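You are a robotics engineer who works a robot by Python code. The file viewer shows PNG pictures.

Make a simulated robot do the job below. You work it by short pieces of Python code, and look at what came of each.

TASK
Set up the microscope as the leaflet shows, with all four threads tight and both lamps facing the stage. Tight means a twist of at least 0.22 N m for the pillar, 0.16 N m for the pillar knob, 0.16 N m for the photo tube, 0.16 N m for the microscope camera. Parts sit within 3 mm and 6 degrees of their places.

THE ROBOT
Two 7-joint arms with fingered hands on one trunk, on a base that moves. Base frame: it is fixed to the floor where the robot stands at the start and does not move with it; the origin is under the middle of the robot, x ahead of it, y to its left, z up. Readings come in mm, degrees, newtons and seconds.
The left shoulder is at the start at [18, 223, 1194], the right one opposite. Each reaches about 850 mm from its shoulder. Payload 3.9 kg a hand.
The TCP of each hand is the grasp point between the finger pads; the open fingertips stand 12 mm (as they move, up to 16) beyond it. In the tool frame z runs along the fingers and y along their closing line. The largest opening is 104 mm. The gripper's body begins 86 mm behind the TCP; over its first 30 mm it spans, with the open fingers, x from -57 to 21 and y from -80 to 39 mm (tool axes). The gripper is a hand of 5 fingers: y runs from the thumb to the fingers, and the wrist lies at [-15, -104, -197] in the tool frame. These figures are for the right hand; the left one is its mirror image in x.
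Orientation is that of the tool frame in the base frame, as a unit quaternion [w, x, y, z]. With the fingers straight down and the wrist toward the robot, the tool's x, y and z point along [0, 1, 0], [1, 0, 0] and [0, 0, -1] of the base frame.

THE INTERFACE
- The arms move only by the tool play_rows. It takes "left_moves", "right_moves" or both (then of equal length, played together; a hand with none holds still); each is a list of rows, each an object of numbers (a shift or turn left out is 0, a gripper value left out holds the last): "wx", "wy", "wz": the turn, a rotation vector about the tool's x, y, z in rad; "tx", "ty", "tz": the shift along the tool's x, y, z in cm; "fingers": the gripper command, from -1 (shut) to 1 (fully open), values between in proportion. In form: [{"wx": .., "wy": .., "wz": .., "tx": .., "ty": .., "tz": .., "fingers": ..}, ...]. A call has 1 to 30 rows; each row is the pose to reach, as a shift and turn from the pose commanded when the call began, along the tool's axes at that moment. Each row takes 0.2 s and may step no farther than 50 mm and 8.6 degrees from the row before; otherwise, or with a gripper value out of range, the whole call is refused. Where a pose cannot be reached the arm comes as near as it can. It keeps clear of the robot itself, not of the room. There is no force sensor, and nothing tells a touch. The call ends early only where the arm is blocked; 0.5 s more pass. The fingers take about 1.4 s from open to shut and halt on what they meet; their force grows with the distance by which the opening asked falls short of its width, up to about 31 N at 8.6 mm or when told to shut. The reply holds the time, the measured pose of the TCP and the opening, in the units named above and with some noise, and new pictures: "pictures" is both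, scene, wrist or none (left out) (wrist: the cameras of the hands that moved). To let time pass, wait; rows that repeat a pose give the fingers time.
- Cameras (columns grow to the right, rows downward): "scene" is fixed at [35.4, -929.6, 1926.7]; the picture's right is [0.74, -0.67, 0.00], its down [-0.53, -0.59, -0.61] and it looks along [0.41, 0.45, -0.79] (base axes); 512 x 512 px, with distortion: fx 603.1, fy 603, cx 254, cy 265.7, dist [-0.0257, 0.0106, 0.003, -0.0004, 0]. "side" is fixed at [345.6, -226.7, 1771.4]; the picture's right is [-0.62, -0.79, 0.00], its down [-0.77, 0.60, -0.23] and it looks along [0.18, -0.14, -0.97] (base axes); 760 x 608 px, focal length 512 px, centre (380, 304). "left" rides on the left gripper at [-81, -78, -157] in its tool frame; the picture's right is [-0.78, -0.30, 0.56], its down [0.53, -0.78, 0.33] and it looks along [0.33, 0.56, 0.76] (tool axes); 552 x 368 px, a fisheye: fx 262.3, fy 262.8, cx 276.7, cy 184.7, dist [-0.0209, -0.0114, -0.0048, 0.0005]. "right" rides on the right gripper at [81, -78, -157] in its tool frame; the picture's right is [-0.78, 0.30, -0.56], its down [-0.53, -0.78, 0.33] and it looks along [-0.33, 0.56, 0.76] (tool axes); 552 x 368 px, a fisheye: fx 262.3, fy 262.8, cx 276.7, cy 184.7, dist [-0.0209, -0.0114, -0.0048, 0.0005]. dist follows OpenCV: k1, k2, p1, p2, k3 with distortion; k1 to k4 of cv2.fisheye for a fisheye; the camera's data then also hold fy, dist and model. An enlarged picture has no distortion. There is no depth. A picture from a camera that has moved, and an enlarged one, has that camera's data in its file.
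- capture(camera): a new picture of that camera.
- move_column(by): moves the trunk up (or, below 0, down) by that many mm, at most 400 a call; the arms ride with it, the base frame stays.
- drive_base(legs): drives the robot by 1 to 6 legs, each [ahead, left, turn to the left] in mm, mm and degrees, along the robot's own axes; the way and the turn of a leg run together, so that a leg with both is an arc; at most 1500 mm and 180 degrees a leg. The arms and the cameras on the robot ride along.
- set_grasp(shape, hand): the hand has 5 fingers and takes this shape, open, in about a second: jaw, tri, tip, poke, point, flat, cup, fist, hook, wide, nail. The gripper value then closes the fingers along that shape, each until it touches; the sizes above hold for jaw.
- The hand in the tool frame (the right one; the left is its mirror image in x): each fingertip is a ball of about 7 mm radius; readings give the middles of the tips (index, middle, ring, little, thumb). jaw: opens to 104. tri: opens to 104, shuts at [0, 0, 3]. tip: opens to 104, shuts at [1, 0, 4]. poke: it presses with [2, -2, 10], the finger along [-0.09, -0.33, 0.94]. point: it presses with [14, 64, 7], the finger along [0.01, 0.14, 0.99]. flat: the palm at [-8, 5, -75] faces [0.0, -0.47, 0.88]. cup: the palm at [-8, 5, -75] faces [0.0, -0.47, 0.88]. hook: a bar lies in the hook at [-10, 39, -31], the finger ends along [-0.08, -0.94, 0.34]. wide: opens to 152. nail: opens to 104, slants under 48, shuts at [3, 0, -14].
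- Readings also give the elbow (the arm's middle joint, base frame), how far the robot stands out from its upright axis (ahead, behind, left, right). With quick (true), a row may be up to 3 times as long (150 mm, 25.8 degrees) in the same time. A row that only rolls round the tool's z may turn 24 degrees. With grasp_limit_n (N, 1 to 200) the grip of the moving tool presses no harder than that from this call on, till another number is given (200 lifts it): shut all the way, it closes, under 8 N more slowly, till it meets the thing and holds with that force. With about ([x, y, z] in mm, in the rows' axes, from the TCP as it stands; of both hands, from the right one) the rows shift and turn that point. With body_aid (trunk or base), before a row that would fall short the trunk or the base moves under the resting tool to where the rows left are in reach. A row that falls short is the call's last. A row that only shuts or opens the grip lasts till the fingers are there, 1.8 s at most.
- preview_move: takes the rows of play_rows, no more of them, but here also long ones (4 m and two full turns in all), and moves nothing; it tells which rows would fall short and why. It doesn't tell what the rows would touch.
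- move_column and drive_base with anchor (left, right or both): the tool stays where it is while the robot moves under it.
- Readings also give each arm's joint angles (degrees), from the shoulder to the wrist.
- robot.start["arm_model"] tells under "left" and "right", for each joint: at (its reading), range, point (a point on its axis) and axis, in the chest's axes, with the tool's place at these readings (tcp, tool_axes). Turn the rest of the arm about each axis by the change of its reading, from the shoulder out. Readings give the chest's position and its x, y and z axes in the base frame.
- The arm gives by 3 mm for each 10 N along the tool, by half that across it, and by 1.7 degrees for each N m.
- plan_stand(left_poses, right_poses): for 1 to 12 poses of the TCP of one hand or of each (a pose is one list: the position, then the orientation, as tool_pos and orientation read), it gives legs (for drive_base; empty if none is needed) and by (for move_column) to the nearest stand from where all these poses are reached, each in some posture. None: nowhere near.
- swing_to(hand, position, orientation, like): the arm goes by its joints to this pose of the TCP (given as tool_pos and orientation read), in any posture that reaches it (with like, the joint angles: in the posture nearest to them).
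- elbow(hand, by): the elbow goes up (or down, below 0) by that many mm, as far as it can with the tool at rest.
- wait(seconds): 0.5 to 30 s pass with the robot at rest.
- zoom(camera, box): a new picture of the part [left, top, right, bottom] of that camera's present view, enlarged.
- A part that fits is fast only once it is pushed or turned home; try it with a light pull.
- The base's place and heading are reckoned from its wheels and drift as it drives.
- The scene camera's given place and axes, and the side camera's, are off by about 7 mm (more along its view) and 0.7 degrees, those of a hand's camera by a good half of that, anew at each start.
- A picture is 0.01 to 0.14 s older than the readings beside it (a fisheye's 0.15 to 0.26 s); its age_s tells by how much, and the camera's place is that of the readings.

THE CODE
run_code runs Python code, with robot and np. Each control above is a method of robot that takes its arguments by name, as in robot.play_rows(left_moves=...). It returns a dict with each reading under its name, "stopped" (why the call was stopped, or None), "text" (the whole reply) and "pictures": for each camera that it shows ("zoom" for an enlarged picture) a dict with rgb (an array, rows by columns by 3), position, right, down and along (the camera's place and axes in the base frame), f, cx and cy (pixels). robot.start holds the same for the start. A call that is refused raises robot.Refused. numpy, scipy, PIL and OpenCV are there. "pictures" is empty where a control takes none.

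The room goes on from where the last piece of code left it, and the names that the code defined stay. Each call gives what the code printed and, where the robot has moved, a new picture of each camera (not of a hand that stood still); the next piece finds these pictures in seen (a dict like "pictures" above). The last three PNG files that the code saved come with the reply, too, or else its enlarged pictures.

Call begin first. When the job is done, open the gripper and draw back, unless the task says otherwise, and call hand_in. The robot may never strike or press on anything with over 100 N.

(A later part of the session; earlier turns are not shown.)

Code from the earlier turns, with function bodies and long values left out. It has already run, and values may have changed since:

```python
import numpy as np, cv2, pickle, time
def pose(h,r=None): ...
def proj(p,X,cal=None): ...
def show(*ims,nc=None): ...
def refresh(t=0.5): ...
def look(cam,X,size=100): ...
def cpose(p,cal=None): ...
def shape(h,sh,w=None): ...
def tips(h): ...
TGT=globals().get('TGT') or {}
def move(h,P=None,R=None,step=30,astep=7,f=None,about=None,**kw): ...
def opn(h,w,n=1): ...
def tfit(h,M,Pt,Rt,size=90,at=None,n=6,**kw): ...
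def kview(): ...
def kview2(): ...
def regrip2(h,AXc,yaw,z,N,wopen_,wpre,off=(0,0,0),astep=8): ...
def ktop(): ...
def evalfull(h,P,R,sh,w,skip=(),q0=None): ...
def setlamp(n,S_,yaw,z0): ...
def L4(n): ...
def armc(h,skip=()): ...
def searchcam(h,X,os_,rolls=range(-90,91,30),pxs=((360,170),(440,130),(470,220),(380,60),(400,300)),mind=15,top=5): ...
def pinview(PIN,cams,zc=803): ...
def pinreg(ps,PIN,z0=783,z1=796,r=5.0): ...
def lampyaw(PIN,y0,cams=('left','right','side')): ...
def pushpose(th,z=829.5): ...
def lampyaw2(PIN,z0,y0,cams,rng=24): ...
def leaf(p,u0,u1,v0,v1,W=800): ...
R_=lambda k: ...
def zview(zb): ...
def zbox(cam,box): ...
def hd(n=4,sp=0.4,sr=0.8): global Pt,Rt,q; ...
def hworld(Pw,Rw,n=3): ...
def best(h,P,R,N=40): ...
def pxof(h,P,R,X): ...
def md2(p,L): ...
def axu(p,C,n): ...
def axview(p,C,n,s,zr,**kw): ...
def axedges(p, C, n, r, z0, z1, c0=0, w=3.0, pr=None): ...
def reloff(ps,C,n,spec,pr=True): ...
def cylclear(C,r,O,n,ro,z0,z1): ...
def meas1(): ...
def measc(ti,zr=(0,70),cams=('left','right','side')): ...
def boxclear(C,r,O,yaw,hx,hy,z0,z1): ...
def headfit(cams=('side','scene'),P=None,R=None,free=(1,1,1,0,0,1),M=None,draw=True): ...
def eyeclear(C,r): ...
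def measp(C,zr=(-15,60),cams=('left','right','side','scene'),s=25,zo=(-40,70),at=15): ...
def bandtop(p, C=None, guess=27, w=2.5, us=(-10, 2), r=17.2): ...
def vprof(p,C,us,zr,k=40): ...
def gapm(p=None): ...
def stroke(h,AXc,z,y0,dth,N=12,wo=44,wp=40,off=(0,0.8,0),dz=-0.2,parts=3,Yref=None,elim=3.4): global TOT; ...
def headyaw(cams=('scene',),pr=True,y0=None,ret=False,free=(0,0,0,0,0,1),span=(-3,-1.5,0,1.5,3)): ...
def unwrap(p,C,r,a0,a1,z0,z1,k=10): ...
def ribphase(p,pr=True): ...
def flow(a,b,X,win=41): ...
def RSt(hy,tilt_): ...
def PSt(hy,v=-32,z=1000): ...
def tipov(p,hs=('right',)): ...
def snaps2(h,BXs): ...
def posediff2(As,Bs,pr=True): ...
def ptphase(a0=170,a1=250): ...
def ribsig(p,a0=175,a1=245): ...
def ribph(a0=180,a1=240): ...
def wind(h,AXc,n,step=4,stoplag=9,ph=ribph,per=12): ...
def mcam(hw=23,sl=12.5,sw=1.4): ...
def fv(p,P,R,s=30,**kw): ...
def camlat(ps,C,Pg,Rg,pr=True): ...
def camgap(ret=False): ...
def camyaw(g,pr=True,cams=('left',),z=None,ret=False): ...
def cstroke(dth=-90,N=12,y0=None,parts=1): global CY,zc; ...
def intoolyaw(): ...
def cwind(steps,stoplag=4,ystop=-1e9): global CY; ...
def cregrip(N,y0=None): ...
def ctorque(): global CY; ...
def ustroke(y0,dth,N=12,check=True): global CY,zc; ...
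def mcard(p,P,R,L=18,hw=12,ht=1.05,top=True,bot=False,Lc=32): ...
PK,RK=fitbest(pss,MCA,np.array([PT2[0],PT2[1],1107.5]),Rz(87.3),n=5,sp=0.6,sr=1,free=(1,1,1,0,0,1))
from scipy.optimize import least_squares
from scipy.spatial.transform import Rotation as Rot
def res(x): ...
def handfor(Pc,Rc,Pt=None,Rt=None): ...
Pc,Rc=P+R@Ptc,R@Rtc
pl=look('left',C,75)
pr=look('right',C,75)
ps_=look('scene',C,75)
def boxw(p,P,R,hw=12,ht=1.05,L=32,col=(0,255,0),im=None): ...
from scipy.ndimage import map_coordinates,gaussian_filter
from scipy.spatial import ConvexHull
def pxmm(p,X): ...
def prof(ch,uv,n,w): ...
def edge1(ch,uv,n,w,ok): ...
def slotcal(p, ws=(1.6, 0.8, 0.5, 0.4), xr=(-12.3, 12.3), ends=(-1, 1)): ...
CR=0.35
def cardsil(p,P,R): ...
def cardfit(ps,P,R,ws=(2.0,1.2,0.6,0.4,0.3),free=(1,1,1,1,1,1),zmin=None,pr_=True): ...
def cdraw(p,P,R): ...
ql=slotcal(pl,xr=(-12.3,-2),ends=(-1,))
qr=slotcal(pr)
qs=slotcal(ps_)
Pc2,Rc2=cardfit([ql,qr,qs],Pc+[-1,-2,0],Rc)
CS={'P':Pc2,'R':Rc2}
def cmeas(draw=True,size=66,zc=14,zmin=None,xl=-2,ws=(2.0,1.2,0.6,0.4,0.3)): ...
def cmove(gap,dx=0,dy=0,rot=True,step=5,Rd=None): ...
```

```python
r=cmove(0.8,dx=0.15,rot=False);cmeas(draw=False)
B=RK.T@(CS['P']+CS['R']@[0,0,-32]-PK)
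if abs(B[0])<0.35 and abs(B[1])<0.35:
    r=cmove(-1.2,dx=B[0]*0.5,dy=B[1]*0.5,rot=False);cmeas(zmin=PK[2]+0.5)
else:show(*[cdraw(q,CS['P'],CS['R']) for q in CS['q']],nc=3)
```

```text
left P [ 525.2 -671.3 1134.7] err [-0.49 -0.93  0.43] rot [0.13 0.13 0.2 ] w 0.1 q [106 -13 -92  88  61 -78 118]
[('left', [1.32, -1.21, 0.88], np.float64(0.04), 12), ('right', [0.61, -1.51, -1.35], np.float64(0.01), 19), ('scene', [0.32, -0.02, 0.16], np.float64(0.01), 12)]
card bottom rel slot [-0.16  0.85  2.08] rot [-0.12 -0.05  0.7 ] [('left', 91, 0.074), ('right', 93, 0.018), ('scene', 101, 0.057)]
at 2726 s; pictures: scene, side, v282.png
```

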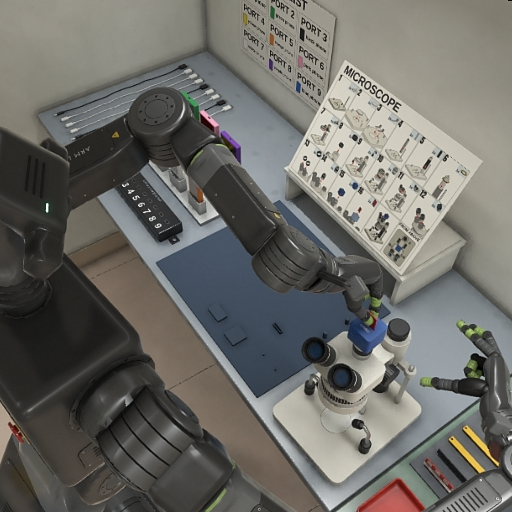

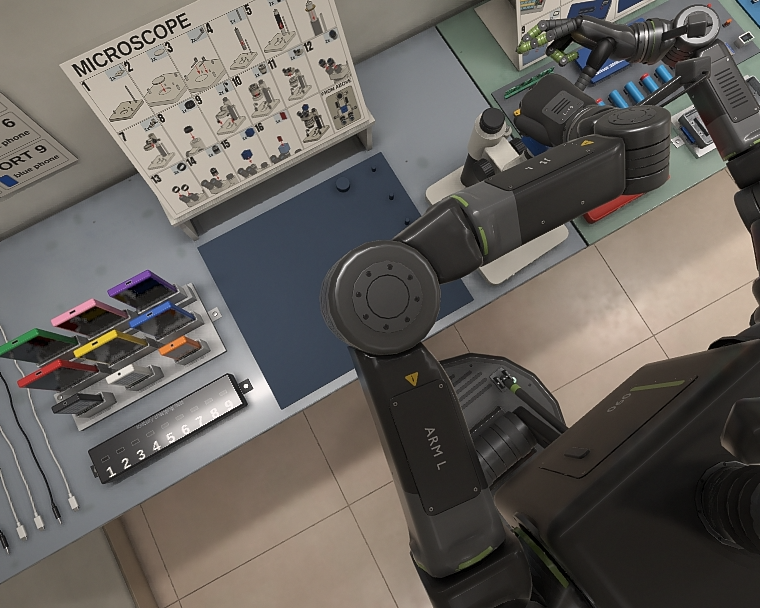

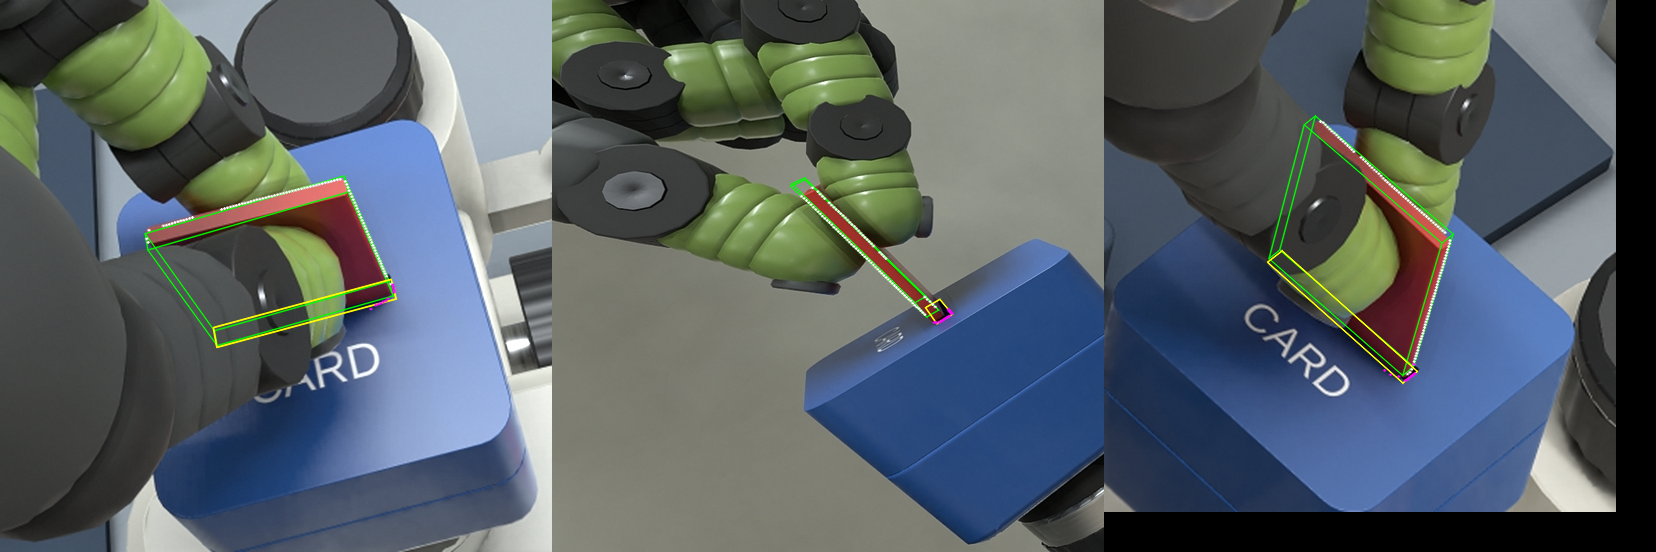

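```python
def projN(p,X):
    o,Rc_=cpose(p);Y=(X-o)@Rc_;return np.stack([p['cx']+p['f']*Y[...,0]/Y[...,2],p['cy']+p['f']*Y[...,1]/Y[...,2]],-1)
print(projN(ql,PK[None])[0],proj(ql,PK))
def toprect(p,xr,yr,k=20):
    xs=np.arange(xr[0],xr[1],1/k);ys=np.arange(yr[0],yr[1],1/k);X,Y=np.meshgrid(xs,ys)
    W=PK+X[...,None]*RK[:,0]+Y[...,None]*RK[:,1];uv=projN(p,W).astype(np.float32)
    return cv2.remap(p['rgb'],uv[...,0],uv[...,1],cv2.INTER_CUBIC)
LAB={'left':((-9.5,-0.5),(6.5,14.5)),'scene':((-9.5,9.5),(6.5,14.5))}
REFL={'left':toprect(ql,*LAB['left']),'scene':toprect(qs,*LAB['scene'])}
def hp(im):
    g=im[...,0].astype(np.float32);return g-cv2.GaussianBlur(g,(0,0),20)
def labcal(p):
    xr,yr=LAB[p['cam']];m=3.5;im=toprect(p,(xr[0]-m,xr[1]+m),(yr[0]-m,yr[1]+m));sc=cv2.matchTemplate(hp(im),hp(REFL[p['cam']]),cv2.TM_CCOEFF_NORMED)
    _,mx,_,(i,j)=cv2.minMaxLoc(sc);d=np.array([i/20-m,j/20-m,0]);q=dict(p);q['position']=np.array(p['position'],float)-RK@d;q['shift']=-RK@d;q['sres']=mx;return q
RSH=np.array([0.54,-1.46,-1.37]);RPOS=np.array(pr['position'],float)+RSH
def rightcal(p):
    q=dict(p);q['position']=RPOS.copy();q['shift']=RPOS-np.array(p['position']);q['sres']=0.;return q
def cmeas(draw=True,size=66,zc=14,zmin=None,ws=(2.0,1.2,0.6,0.4,0.3),free=(1,1,1,1,1,1),wait=True):
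    if wait:refresh(0.6)
    C=PK+[0,0,zc]
    pl=look('left',C,size);pr=look('right',C,size);ps_=look('scene',C,size)
    qs_=[labcal(pl),rightcal(pr),labcal(ps_)]
    print([(q['cam'],np.round(q['shift'],2).tolist(),round(float(q['sres']),2)) for q in qs_])
    CS['P'],CS['R']=cardfit(qs_,CS['P'],CS['R'],zmin=zmin,ws=ws,free=free);CS['q']=qs_
    if draw:show(*[cdraw(q,CS['P'],CS['R']) for q in qs_],nc=3)
    return RK.T@(CS['P']+CS['R']@[0,0,-32]-PK)
B=cmeas(wait=False)
a=look('right',PK+[0,0,16],44)
show(a['rgb'],cv2.resize(REFL['left'],None,fx=2,fy=2),REFL['scene'],nc=3)
```

```text
[292.04 318.2 ] [292.04 318.2 ]
[('left', [0.95, -1.2, 0.0], 0.97), ('right', [0.54, -1.46, -1.37], 0.0), ('scene', [0.0, 0.0, 0.0], 0.97)]
card bottom rel slot [-0.04  0.93  1.11] rot [-0.11 -0.13  0.65] [('left', 101, 0.088), ('right', 104, 0.031), ('scene', 104, 0.076)]
at 2726 s; pictures: v283.png, v284.png
```

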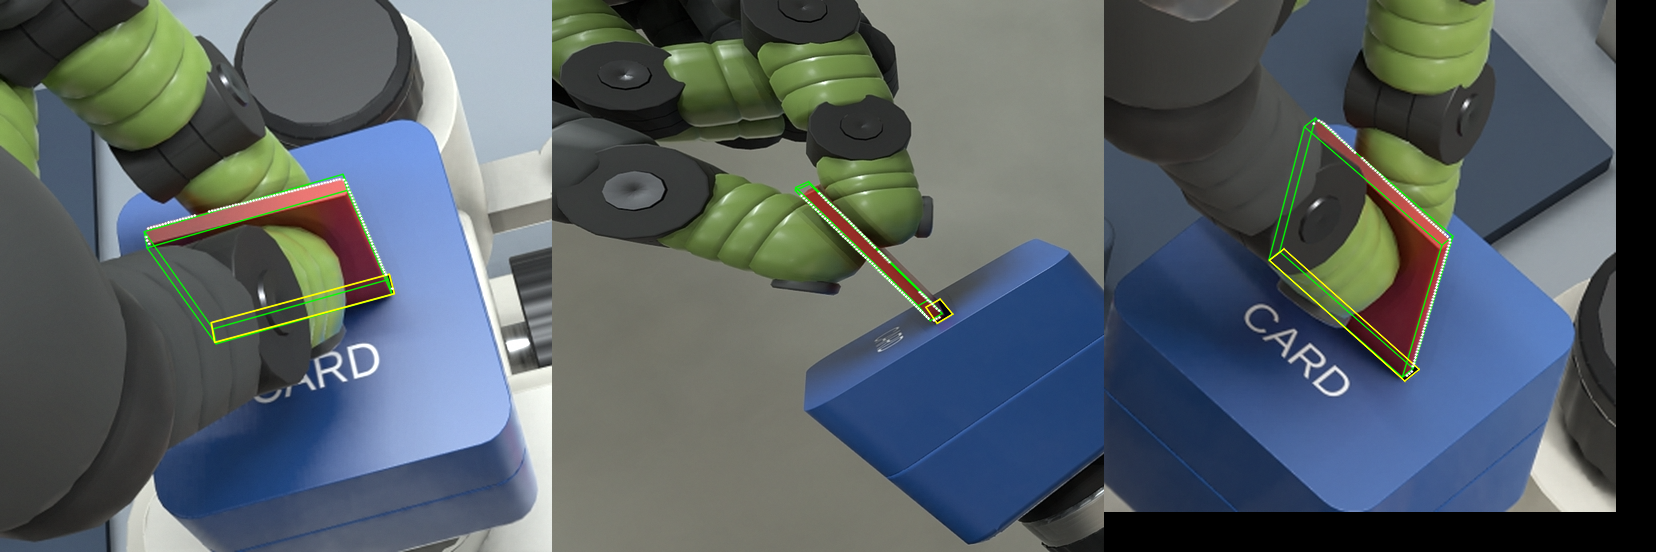

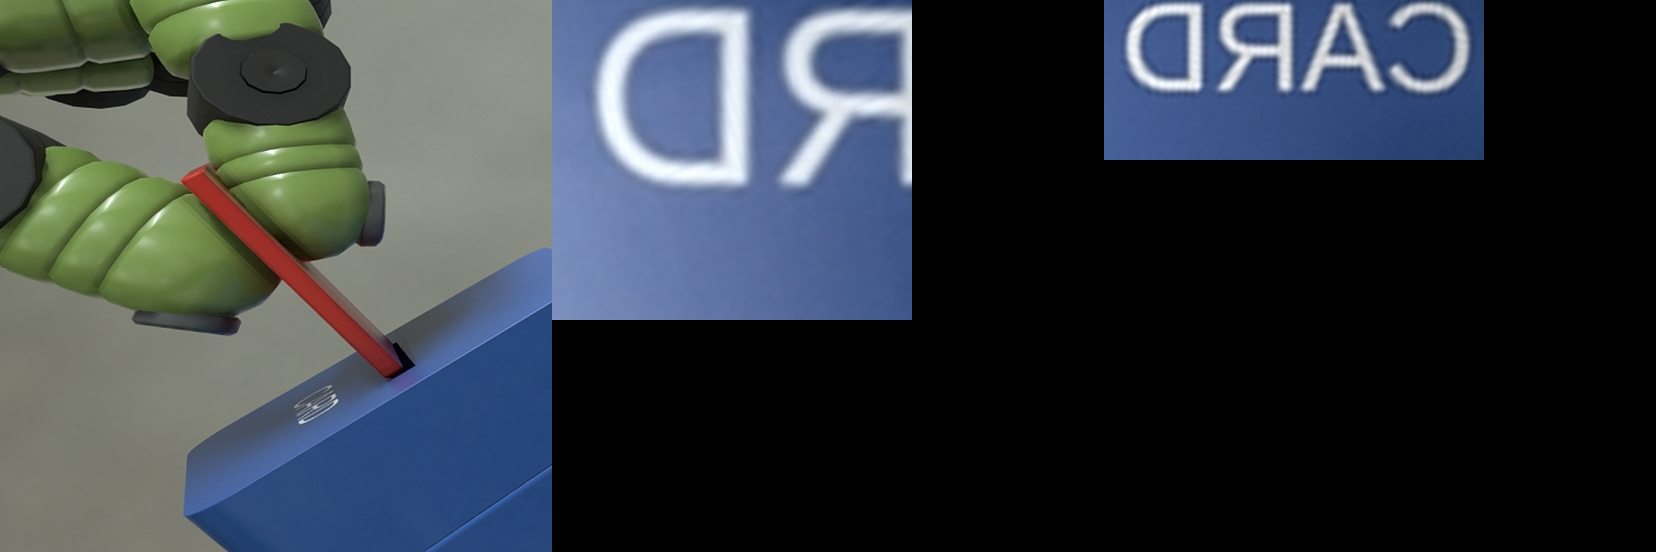

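```python
Pb,Rb=TGT['left'][0].copy(),TGT['left'][1].copy()
hist=[(-2.04+1.48,0.91-0.8),(-1.33+1.48,0.80-0.8),(-0.04,0.93)]
dR=Rot.from_rotvec(np.radians(-0.45)*np.array([0,0,1.])).as_matrix();Bc=CS['P']+CS['R']@[0,0,-32]
Pb=Bc+dR@(Pb-Bc);Rb=dR@Rb
zc_=1.0
for i in range(8):
    c=-np.mean(hist,0)
    r=move('left',Pb+RK@[c[0],c[1],zc_+0.15*(i%2)],Rb,step=5)
    B=cmeas(draw=False);hist.append((B[0]-c[0],B[1]-c[1]))
    if abs(B[0])<0.3 and abs(B[1])<0.25:break
print(np.round(hist,2),c)
show(*[cdraw(q,CS['P'],CS['R']) for q in CS['q']],nc=3)
```

```text
left P [ 527.4 -670.1 1136. ] err [1.34 0.12 0.73] rot [0.22 0.12 0.16] w 0.1 q [106 -13 -92  88  61 -78 117]
[('left', [0.7, 0.07, 0.0], 0.97), ('right', [0.54, -1.46, -1.37], 0.0), ('scene', [0.05, -0.0, 0.0], 0.97)]
card bottom rel slot [ 0.52 -0.83  1.95] rot [-0.32 -0.15 -2.91] [('left', 104, 0.023), ('right', 71, 0.017), ('scene', 106, 0.027)]
left P [ 526.6 -672.3 1134.8] err [ 0.75 -1.96 -0.62] rot [0.23 0.3  0.2 ] w 0.1 q [106 -13 -92  88  61 -78 117]
[('left', [0.04, -1.3, 0.0], 0.98), ('right', [0.54, -1.56, -1.37], 0.0), ('scene', [0.0, 0.0, 0.0], 0.97)]
card bottom rel slot [-0.15 -0.85  1.5 ] rot [-0.3  -0.19 -2.96] [('left', 103, 0.031), ('right', 71, 0.015), ('scene', 106, 0.034)]
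left P [ 526.2 -671.8 1134.8] err [ 0.52 -1.49 -0.47] rot [0.23 0.3  0.2 ] w 0.1 q [106 -13 -92  88  61 -78 117]
[('left', [-0.06, -1.3, 0.0], 0.98), ('right', [0.54, -1.46, -1.37], 0.0), ('scene', [0.05, -0.0, 0.0], 0.97)]
card bottom rel slot [-0.23 -0.9   1.49] rot [-0.33 -0.21 -2.89] [('left', 104, 0.024), ('right', 71, 0.015), ('scene', 105, 0.023)]
left P [ 526.1 -671.8 1134.9] err [ 0.57 -1.54 -0.52] rot [0.23 0.3  0.2 ] w 0.1 q [106 -13 -92  88  61 -78 117]
[('left', [0.04, -1.3, 0.0], 0.98), ('right', [0.54, -1.46, -1.37], 0.0), ('scene', [0.05, -0.0, 0.0], 0.97)]
card bottom rel slot [-0.24 -0.86  1.52] rot [-0.33 -0.2  -2.9 ] [('left', 105, 0.021), ('right', 71, 0.013), ('scene', 105, 0.02)]
left P [ 526.9 -669.3 1135.5] err [1.49 0.92 0.23] rot [0.08 0.1  0.07] w 0.1 q [106 -12 -92  88  61 -78 117]
[('left', [-0.08, -0.75, 0.0], 0.97), ('right', [0.54, -1.46, -1.37], 0.0), ('scene', [0.05, -0.0, 0.0], 0.98)]
card bottom rel slot [ 1.26 -0.59  2.32] rot [-0.32 -0.18 -2.97] [('left', 104, 0.03), ('right', 70, 0.016), ('scene', 108, 0.039)]
left P [ 525.  -670.2 1135. ] err [-0.33  0.17 -0.42] rot [0.22 0.12 0.16] w 0.1 q [106 -13 -92  88  61 -78 117]
[('left', [0.34, 0.84, 0.0], 0.98), ('right', [0.54, -1.46, -1.37], 0.0), ('scene', [0.05, -0.0, 0.0], 0.97)]
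card bottom rel slot [0.54 0.49 2.07] rot [-0.32 -0.2  -2.87] [('left', 108, 0.023), ('right', 73, 0.021), ('scene', 105, 0.021)]
left P [ 525.  -670.2 1135. ] err [-0.38  0.24 -0.27] rot [0.22 0.12 0.16] w 0.1 q [106 -13 -92  88  61 -78 117]
[('left', [0.49, 0.83, 0.0], 0.98), ('right', [0.54, -1.46, -1.37], 0.0), ('scene', [0.05, -0.0, 0.0], 0.97)]
card bottom rel slot [0.58 0.4  2.08] rot [-0.3  -0.17 -2.89] [('left', 105, 0.022), ('right', 73, 0.016), ('scene', 106, 0.023)]
left P [ 525.  -670.1 1135. ] err [-0.42  0.4  -0.42] rot [0.22 0.12 0.16] w 0.1 q [106 -12 -92  88  61 -78 117]
[('left', [0.49, 0.83, 0.0], 0.98), ('right', [0.54, -1.46, -1.37], 0.0), ('scene', [0.05, -0.0, 0.0], 0.97)]
card bottom rel slot [0.57 0.41 2.1 ] rot [-0.3  -0.17 -2.91] [('left', 105, 0.026), ('right', 71, 0.012), ('scene', 106, 0.027)]
[[-0.56  0.11]
 [ 0.15  0.  ]
 [-0.04  0.93]
 [ 0.37 -0.49]
 [-0.17 -0.71]
 [-0.28 -0.93]
 [-0.33 -1.04]
 [ 1.13 -0.9 ]
 [ 0.57  0.11]
 [ 0.67  0.07]
 [ 0.72  0.13]] [-0.15  0.28]
at 2734 s; pictures: scene, side, v285.png
```

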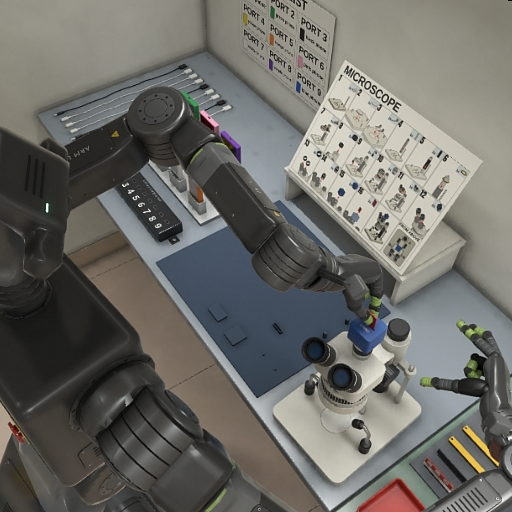

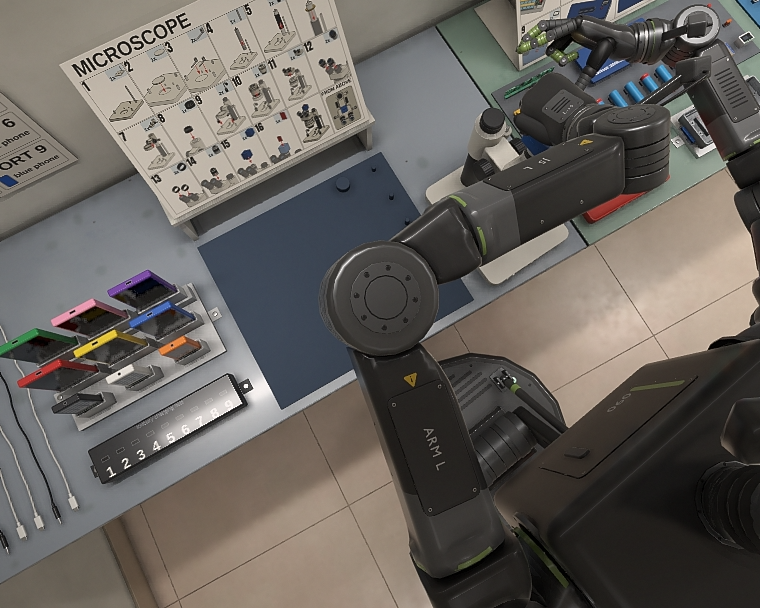

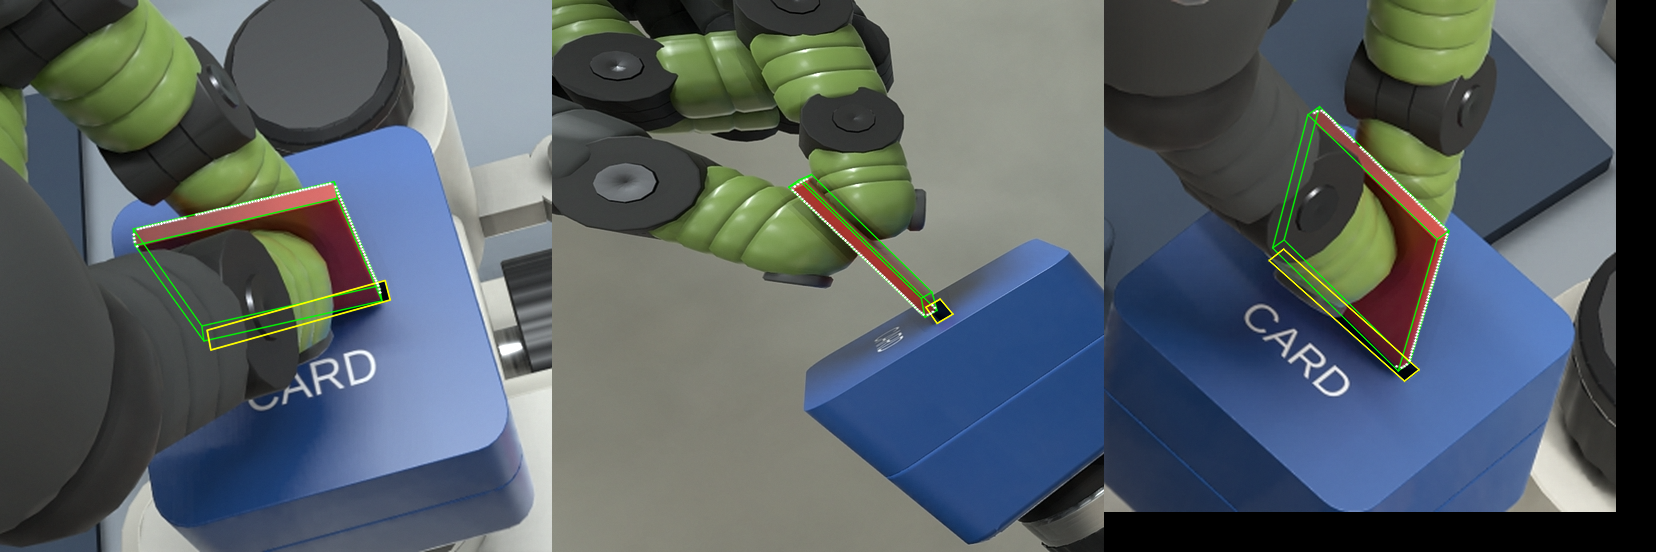

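```python
Pb,Rb=TGT['left'][0].copy(),TGT['left'][1].copy()
dR=RK@CS['R'].T;Bc=CS['P']+CS['R']@[0,0,-32]
Pb=Bc+dR@(Pb-Bc)+RK@[-0.3,0.1,0];Rb=dR@Rb
CS['R']=RK.copy();CS['P']=Bc+[0,0,32]
hist=[];rng_=np.random.default_rng(1);c=np.zeros(3)
for i in range(10):
    r=move('left',Pb+RK@c,Rb,step=5)
    B=cmeas(draw=False);hist.append(B-c)
    if abs(B[0])<0.3 and abs(B[1])<0.25 and B[2]<2.3:break
    c=np.array([0,0,1.6])-np.mean(hist,0)-0.3*np.r_[B[:2],0]+rng_.normal(0,1,3)*[0.1,0.1,0.25]
print(np.round(hist,2),c)
show(*[cdraw(q,CS['P'],CS['R']) for q in CS['q']],nc=3)
```

```text
left P [ 525.5 -670.6 1134.7] err [ 0.13  0.22 -0.72] rot [0.45 0.07 0.17] w 0.1 q [107 -14 -92  87  61 -80 119]
[('left', [0.27, 0.44, 0.0], 0.98), ('right', [0.54, -1.46, -1.37], 0.0), ('scene', [0.05, -0.0, 0.0], 0.97)]
card bottom rel slot [0.83 0.11 1.95] rot [-0.14 -0.66  0.55] [('left', 106, 0.071), ('right', 126, 0.022), ('scene', 107, 0.065)]
left P [ 525.8 -671.7 1134.9] err [ 0.41  0.17 -0.26] rot [0.45 0.07 0.17] w 0.1 q [107 -14 -92  87  61 -80 119]
[('left', [0.46, -0.82, 0.0], 0.97), ('right', [0.54, -1.46, -1.37], 0.0), ('scene', [0.05, -0.0, 0.0], 0.97)]
card bottom rel slot [-1.61 -0.2   1.31] rot [ 0.08 -0.01  0.53] [('left', 104, 0.021), ('right', 127, 0.016), ('scene', 107, 0.027)]
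left P [ 527.7 -670.7 1133.9] err [ 2.47 -0.1  -1.47] rot [ 0.3  -0.13  0.04] w 0.1 q [107 -14 -92  87  61 -80 119]
[('left', [0.4, -1.02, 0.0], 0.98), ('right', [0.54, -1.46, -1.37], 0.0), ('scene', [0.05, -0.0, 0.0], 0.97)]
card bottom rel slot [-0.75 -0.25  2.03] rot [ 0.13 -0.    0.48] [('left', 105, 0.055), ('right', 124, 0.024), ('scene', 116, 0.069)]
left P [ 526.6 -671.4 1135.5] err [ 1.48 -1.    0.26] rot [ 0.3  -0.13  0.04] w 0.1 q [107 -14 -92  87  61 -80 119]
[('left', [0.36, -0.92, 0.0], 0.98), ('right', [0.54, -1.46, -1.37], 0.0), ('scene', [0.0, 0.0, 0.0], 0.97)]
card bottom rel slot [-0.65 -0.34  2.03] rot [ 0.08 -0.05  0.49] [('left', 107, 0.038), ('right', 125, 0.018), ('scene', 122, 0.046)]
left P [ 527.7 -670.2 1134.9] err [ 2.66 -0.06 -0.3 ] rot [ 0.28  0.01 -0.07] w 0.1 q [107 -14 -92  87  61 -80 119]
[('left', [0.42, -0.67, 0.0], 0.97), ('right', [0.54, -1.46, -1.37], 0.0), ('scene', [0.05, -0.0, 0.0], 0.97)]
card bottom rel slot [ 0.27 -0.13  1.78] rot [ 0.08 -0.07  0.52] [('left', 106, 0.019), ('right', 124, 0.019), ('scene', 122, 0.026)]
[[ 0.83  0.11  1.95]
 [-0.57 -0.13  1.58]
 [-0.97 -0.41  2.09]
 [-1.06 -0.61  2.22]
 [-0.4  -0.49  2.01]] [ 0.67  0.36 -0.22]
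at 2740 s; pictures: scene, side, v286.png
```

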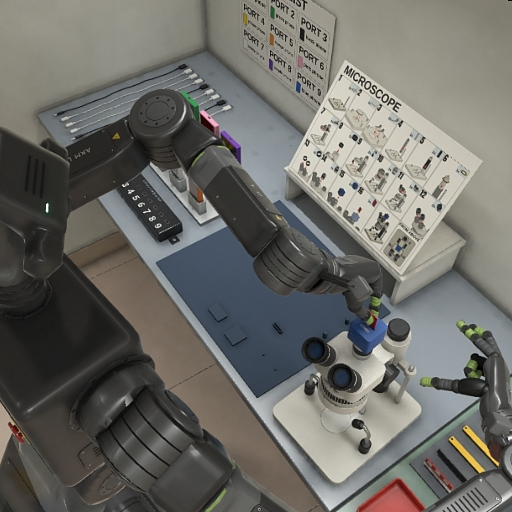

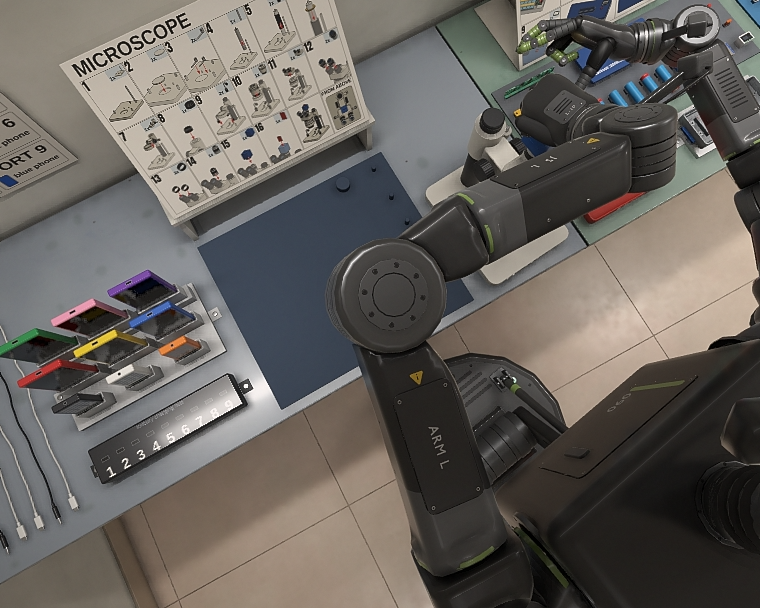

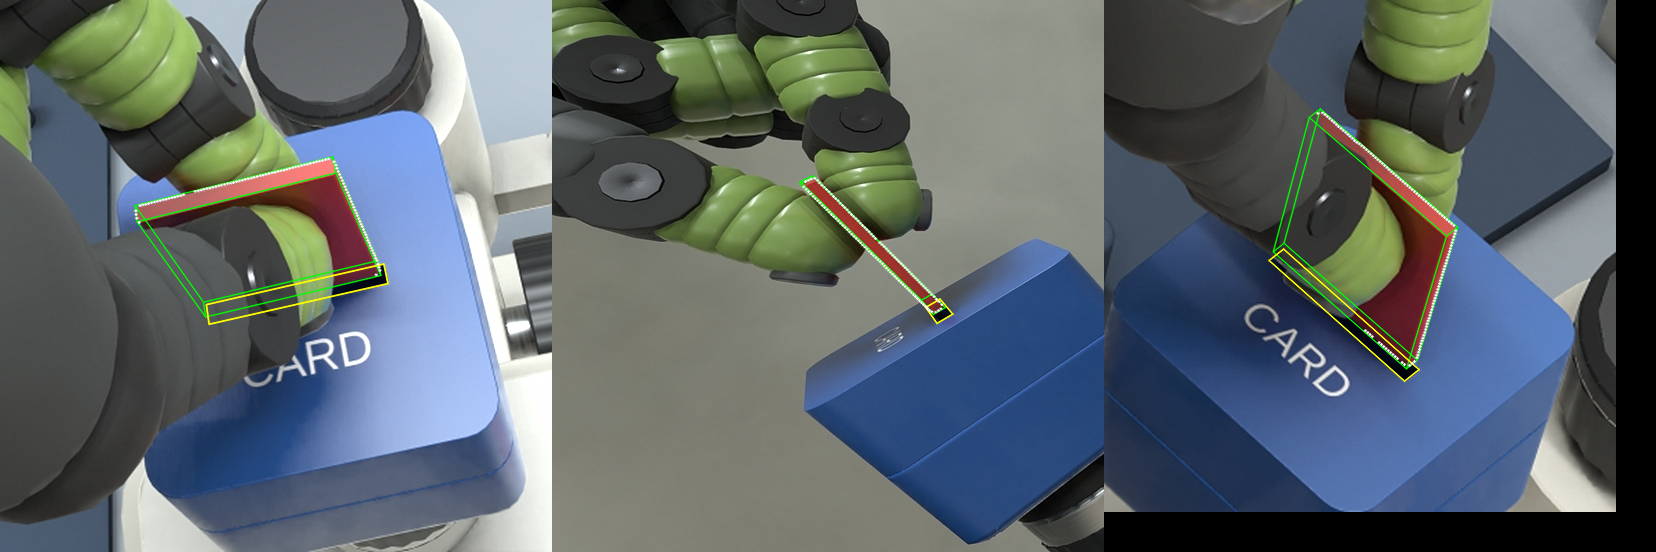

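```python
c=c+[-0.15,0.08,-4.0]
r=move('left',Pb+RK@c,Rb,step=5)
CS['P']=CS['P']+[0,0,-3]
B=cmeas(zmin=PK[2]+1.0)
```

```text
left P [ 526.  -670.5 1131.3] err [ 1.04 -0.21  0.1 ] rot [ 0.28  0.01 -0.07] w 0.1 q [106 -14 -92  87  61 -80 120]
[('left', [-0.14, -0.94, 0.0], 0.94), ('right', [0.54, -1.46, -1.37], 0.0), ('scene', [0.05, -0.0, 0.0], 0.97)]
card bottom rel slot [ 0.29  0.25 -1.53] rot [ 0.2  -0.05  0.58] [('left', 99, 0.035), ('right', 109, 0.023), ('scene', 100, 0.03)]
at 2741 s; pictures: scene, left, side, v287.png
```

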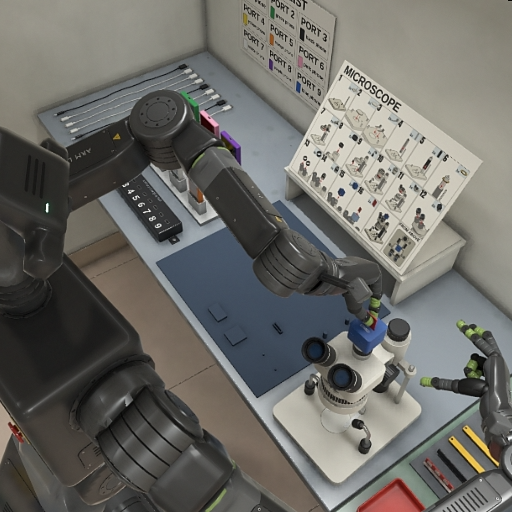

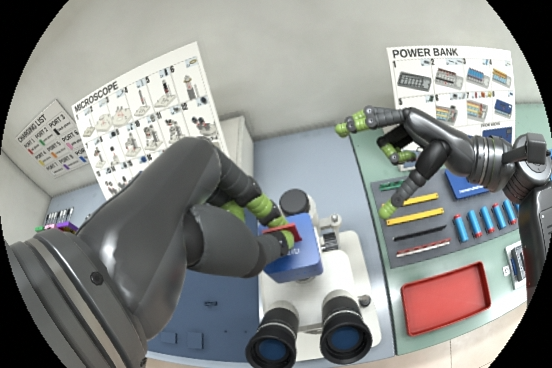

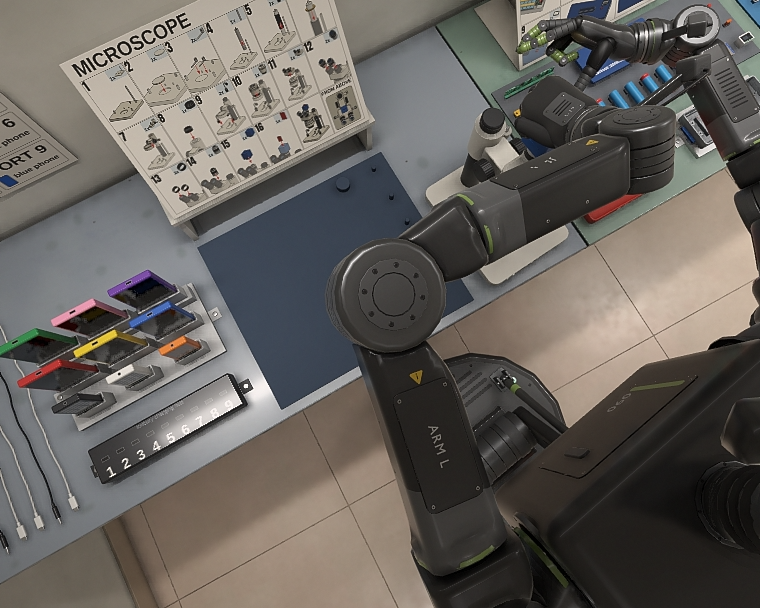

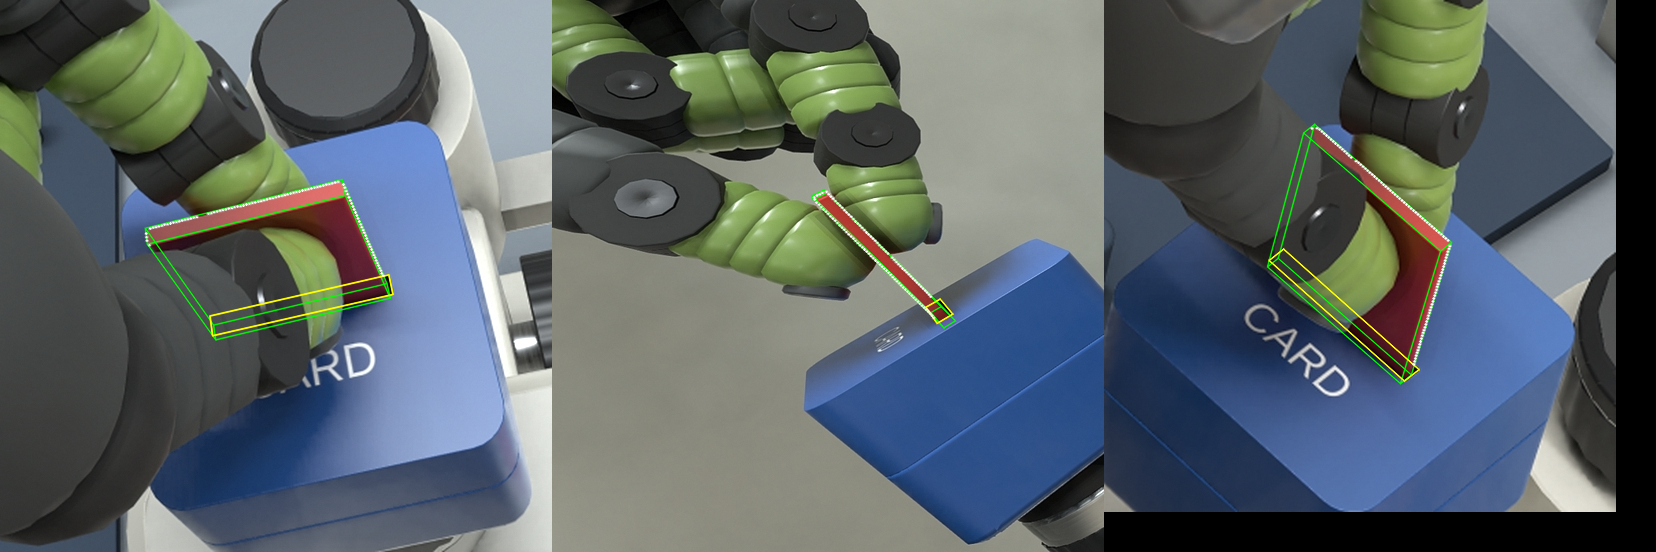

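```python
c=c+[-0.2,-0.2,0]
for i in range(3):
    z0=B[2];c=c+[0,0,-3.0]
    r=move('left',Pb+RK@c,Rb,step=3)
    CS['P']=CS['P']+[0,0,-2.5]
    B=cmeas(zmin=PK[2]+1.0,draw=False,zc=10,size=60)
    if z0-B[2]<1.5:print('lag');break
show(*[cdraw(q,CS['P'],CS['R']) for q in CS['q']],nc=3)
```

```text
left P [ 526.6 -671.1 1127.3] err [ 1.45 -0.6  -0.9 ] rot [ 0.36 -0.04  0.11] w 0.1 q [106 -14 -93  87  60 -80 120]
[('left', [-0.54, 0.13, 0.0], 0.87), ('right', [0.64, -1.46, -1.47], 0.0), ('scene', [0.0, 0.1, 0.0], 0.97)]
card bottom rel slot [ 0.11 -0.11 -5.52] rot [ 0.62 -0.71  0.37] [('left', 104, 0.02), ('right', 104, 0.02), ('scene', 103, 0.018)]
left P [ 526.3 -671.2 1125.4] err [ 1.15 -0.7   0.2 ] rot [ 0.37 -0.19  0.14] w 0.1 q [106 -14 -93  87  60 -80 120]
[('left', [0.7, 1.02, 0.0], 0.64), ('right', [0.64, -1.56, -1.47], 0.0), ('scene', [0.05, 0.05, 0.0], 0.87)]
card bottom rel slot [ 0.06  0.09 -7.95] rot [-0.16 -0.55  0.54] [('left', 100, 0.054), ('right', 94, 0.03), ('scene', 99, 0.026)]
left P [ 526.2 -669.2 1122.1] err [ 1.05  1.3  -0.1 ] rot [0.3  0.03 0.  ] w 0.1 q [104 -14 -92  88  58 -80 120]
[('left', [0.09, -0.15, 0.0], 0.55), ('right', [0.54, -1.56, -1.37], 0.0), ('scene', [0.1, 0.05, 0.0], 0.64)]
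card bottom rel slot [  0.2    0.18 -10.62] rot [-0.88 -0.56  0.66] [('left', 94, 0.041), ('right', 77, 0.024), ('scene', 92, 0.043)]
at 2744 s; pictures: scene, left, side, v288.png
```

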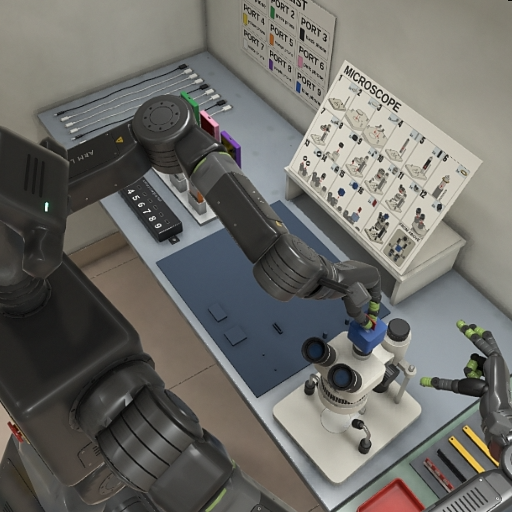

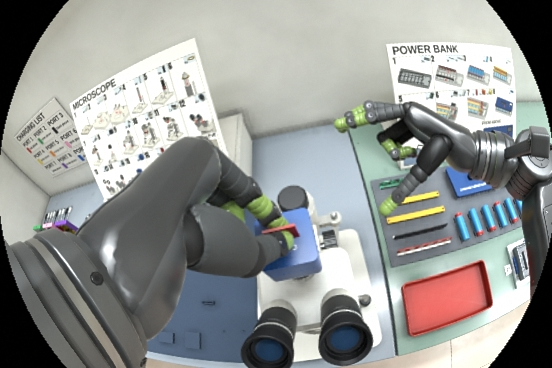

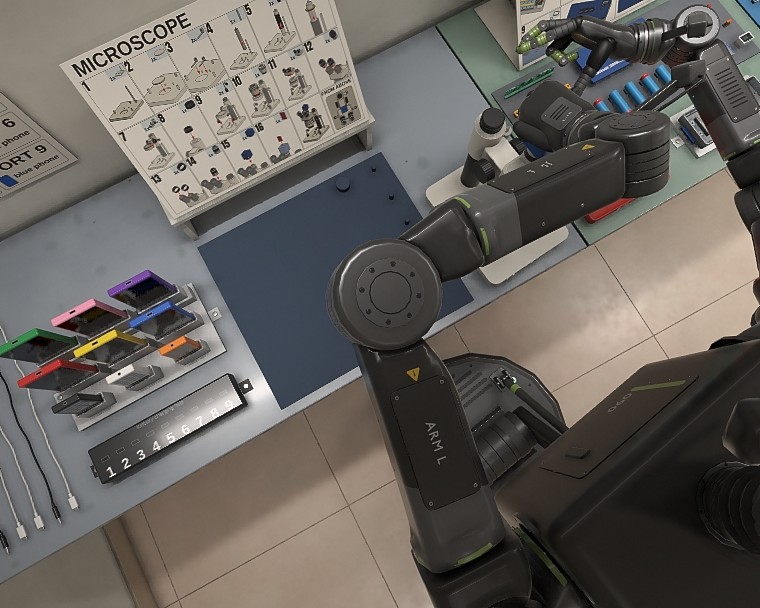

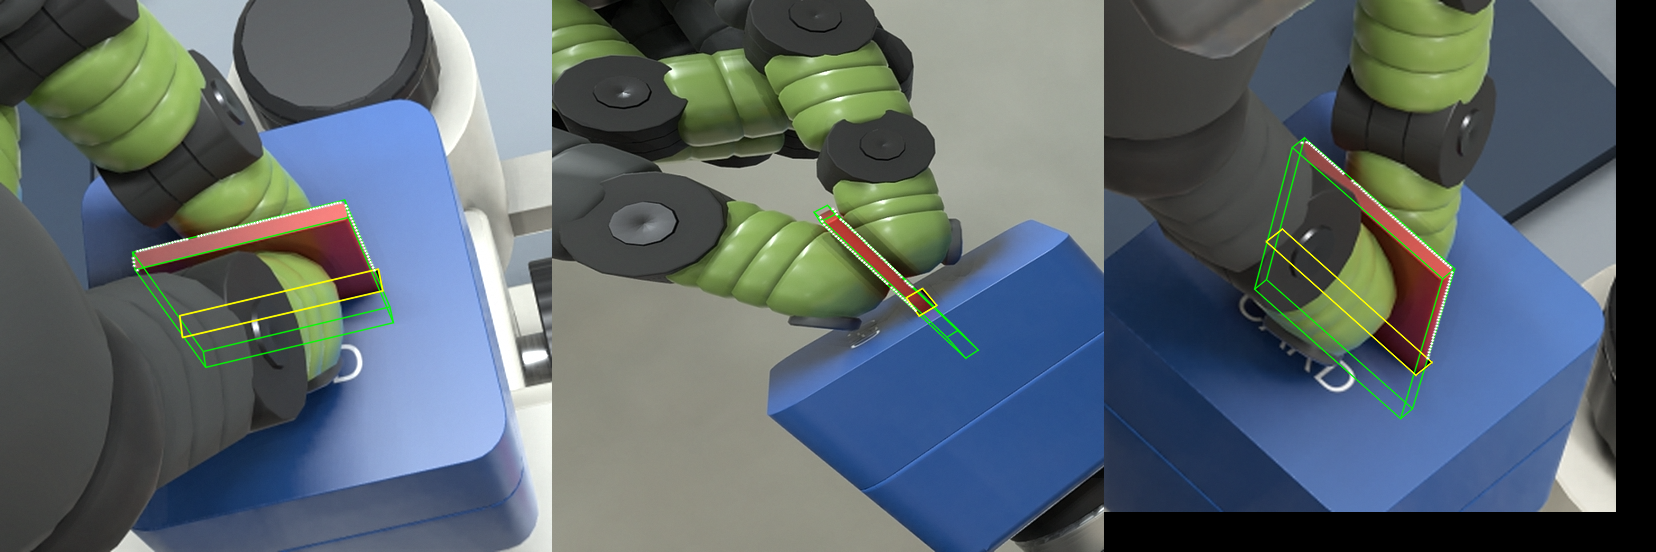

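```python
opn('left',14)
r=move('left',TGT['left'][0]+[0,0,28],TGT['left'][1],step=8)
refresh(0.6)
C=PK+[0,0,10]
pl=look('left',C,70);pr=look('right',C,70);ps_=look('scene',C,70)
show(pl['rgb'],pr['rgb'],ps_['rgb'],nc=3)
```

```text
left width 14.0 tips [[0.1, 14.3, 4.3], [7.7, -4.4, -47.9], [25.3, -6.9, -56.6], [36.4, -8.1, -64.1], [0.2, -13.6, 3.3]]
left P [ 524.9 -671.  1149.2] err [-0.25 -0.5  -1.  ] rot [0.3  0.03 0.  ] w 11.8 q [106 -14 -89  86  61 -82 117]
at 2748 s; pictures: scene, left, side, v289.png
```

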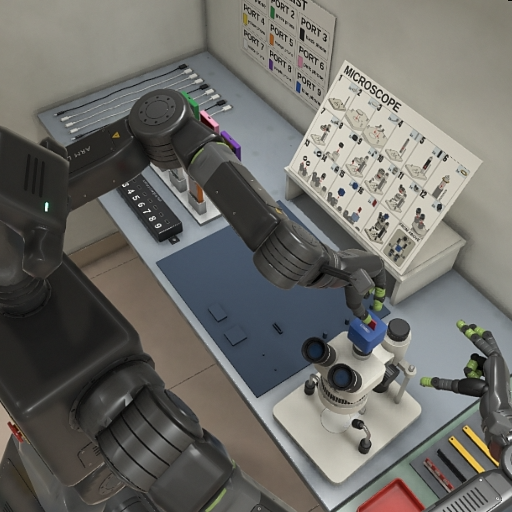

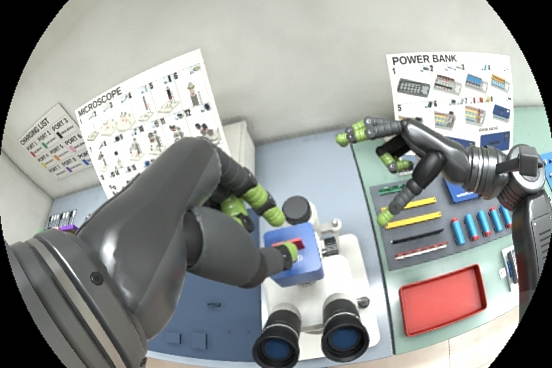

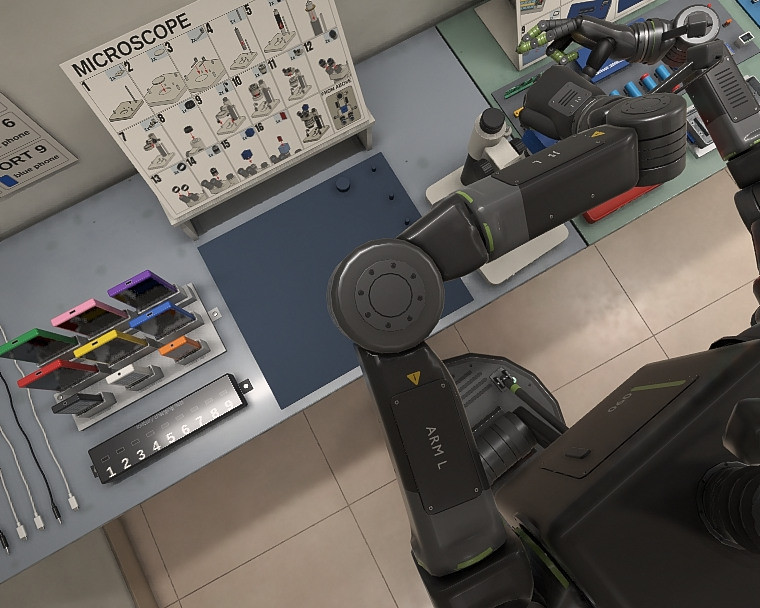

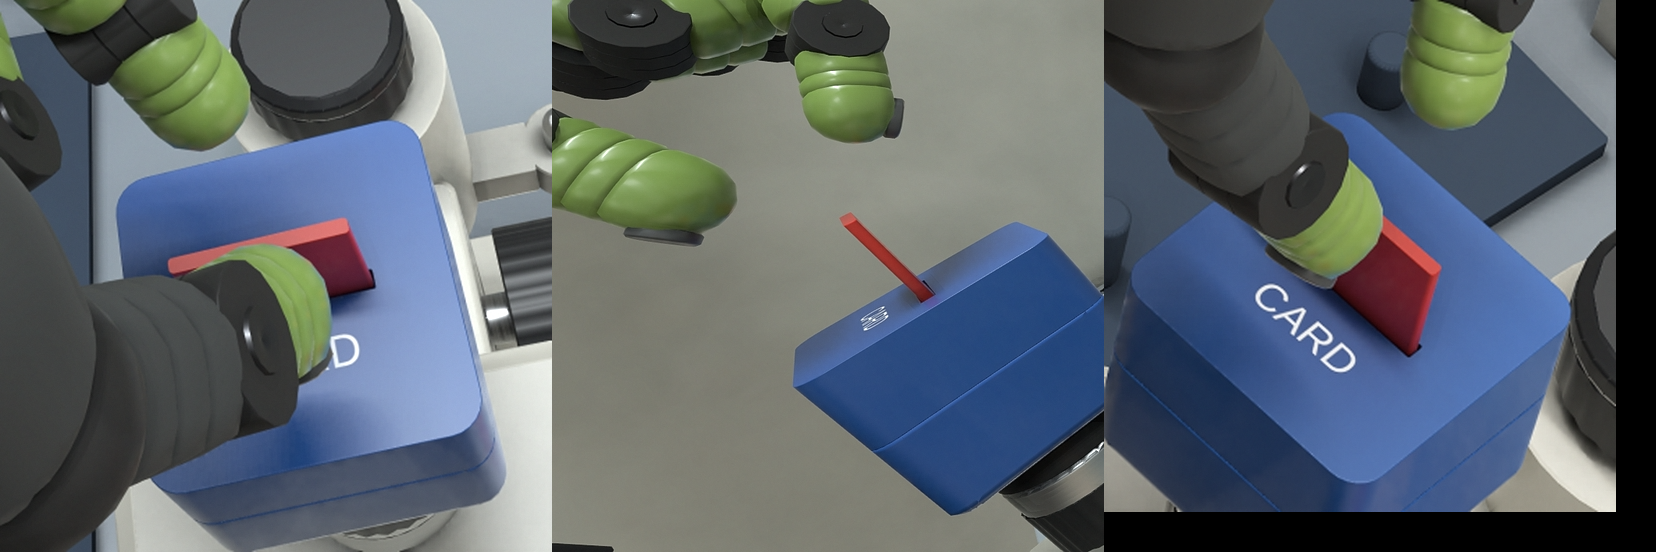

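```python
def cmeas2(draw=True,size=60,zc=8,ws=(2.0,1.2,0.6,0.4,0.3),wait=True,free=(1,1,1,0,0,0)):
    if wait:refresh(0.6)
    C=PK+[0,0,zc]
    pr=look('right',C,size);ps_=look('scene',C,size)
    q2=labcal(ps_);print('label',np.round(q2['shift'],2),round(float(q2['sres']),2))
    qs_=[rightcal(pr),q2 if q2['sres']>0.8 else ps_]
    CS['P'],CS['R']=cardfit(qs_,CS['P'],CS['R'],zmin=PK[2]+1,ws=ws,free=free);CS['q']=qs_
    if draw:show(*[cdraw(q,CS['P'],CS['R']) for q in qs_],nc=2)
    return RK.T@(CS['P']+CS['R']@[0,0,-32]-PK)
CS['R']=RK.copy();CS['P']=PK+[0,0,20.]
B=cmeas2(wait=False,draw=False,free=(1,1,1,1,1,0))
Rpk=TGT['left'][1].copy()
r=move('left',TGT['left'][0]+[0,0,30],Rpk,step=15)
shape('left','poke')
refresh(0.5)
print(tips('left'))
P,R=pose('left')
show(tipov(look('right',P+[0,0,-15],130),('left',)),tipov(look('scene',P+[0,0,-15],130),('left',)),nc=2)
```

```text
label [0.05 0.05 0.  ] 0.98
card bottom rel slot [  0.03  -0.04 -11.18] rot [-0.42 -0.08  0.  ] [('right', 83, 0.066), ('scene', 59, 0.011)]
left P [ 525.2 -671.9 1179.4] err [ 0.05 -1.4  -0.8 ] rot [ 0.36 -0.04  0.11] w 11.8 q [108 -14 -86  85  63 -84 114]
left width 0.0 tips [[-1.4, 10.9, 6.2], [9.6, -3.4, -45.4], [24.6, -7.8, -49.9], [37.6, -8.1, -58.6], [-36.9, 39.3, -30.2]]
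left width 0.0 tips [[-4.0, -8.1, -0.9], [8.5, -3.6, -47.4], [24.9, -7.4, -57.1], [36.9, -8.0, -60.3], [-16.7, 9.9, -39.7]]
[[ -4.   -8.1  -0.9]
 [  8.5  -3.6 -47.4]
 [ 24.9  -7.4 -57.1]
 [ 36.9  -8.  -60.3]
 [-16.7   9.9 -39.7]]
at 2751 s; pictures: scene, left, side, v290.png
```

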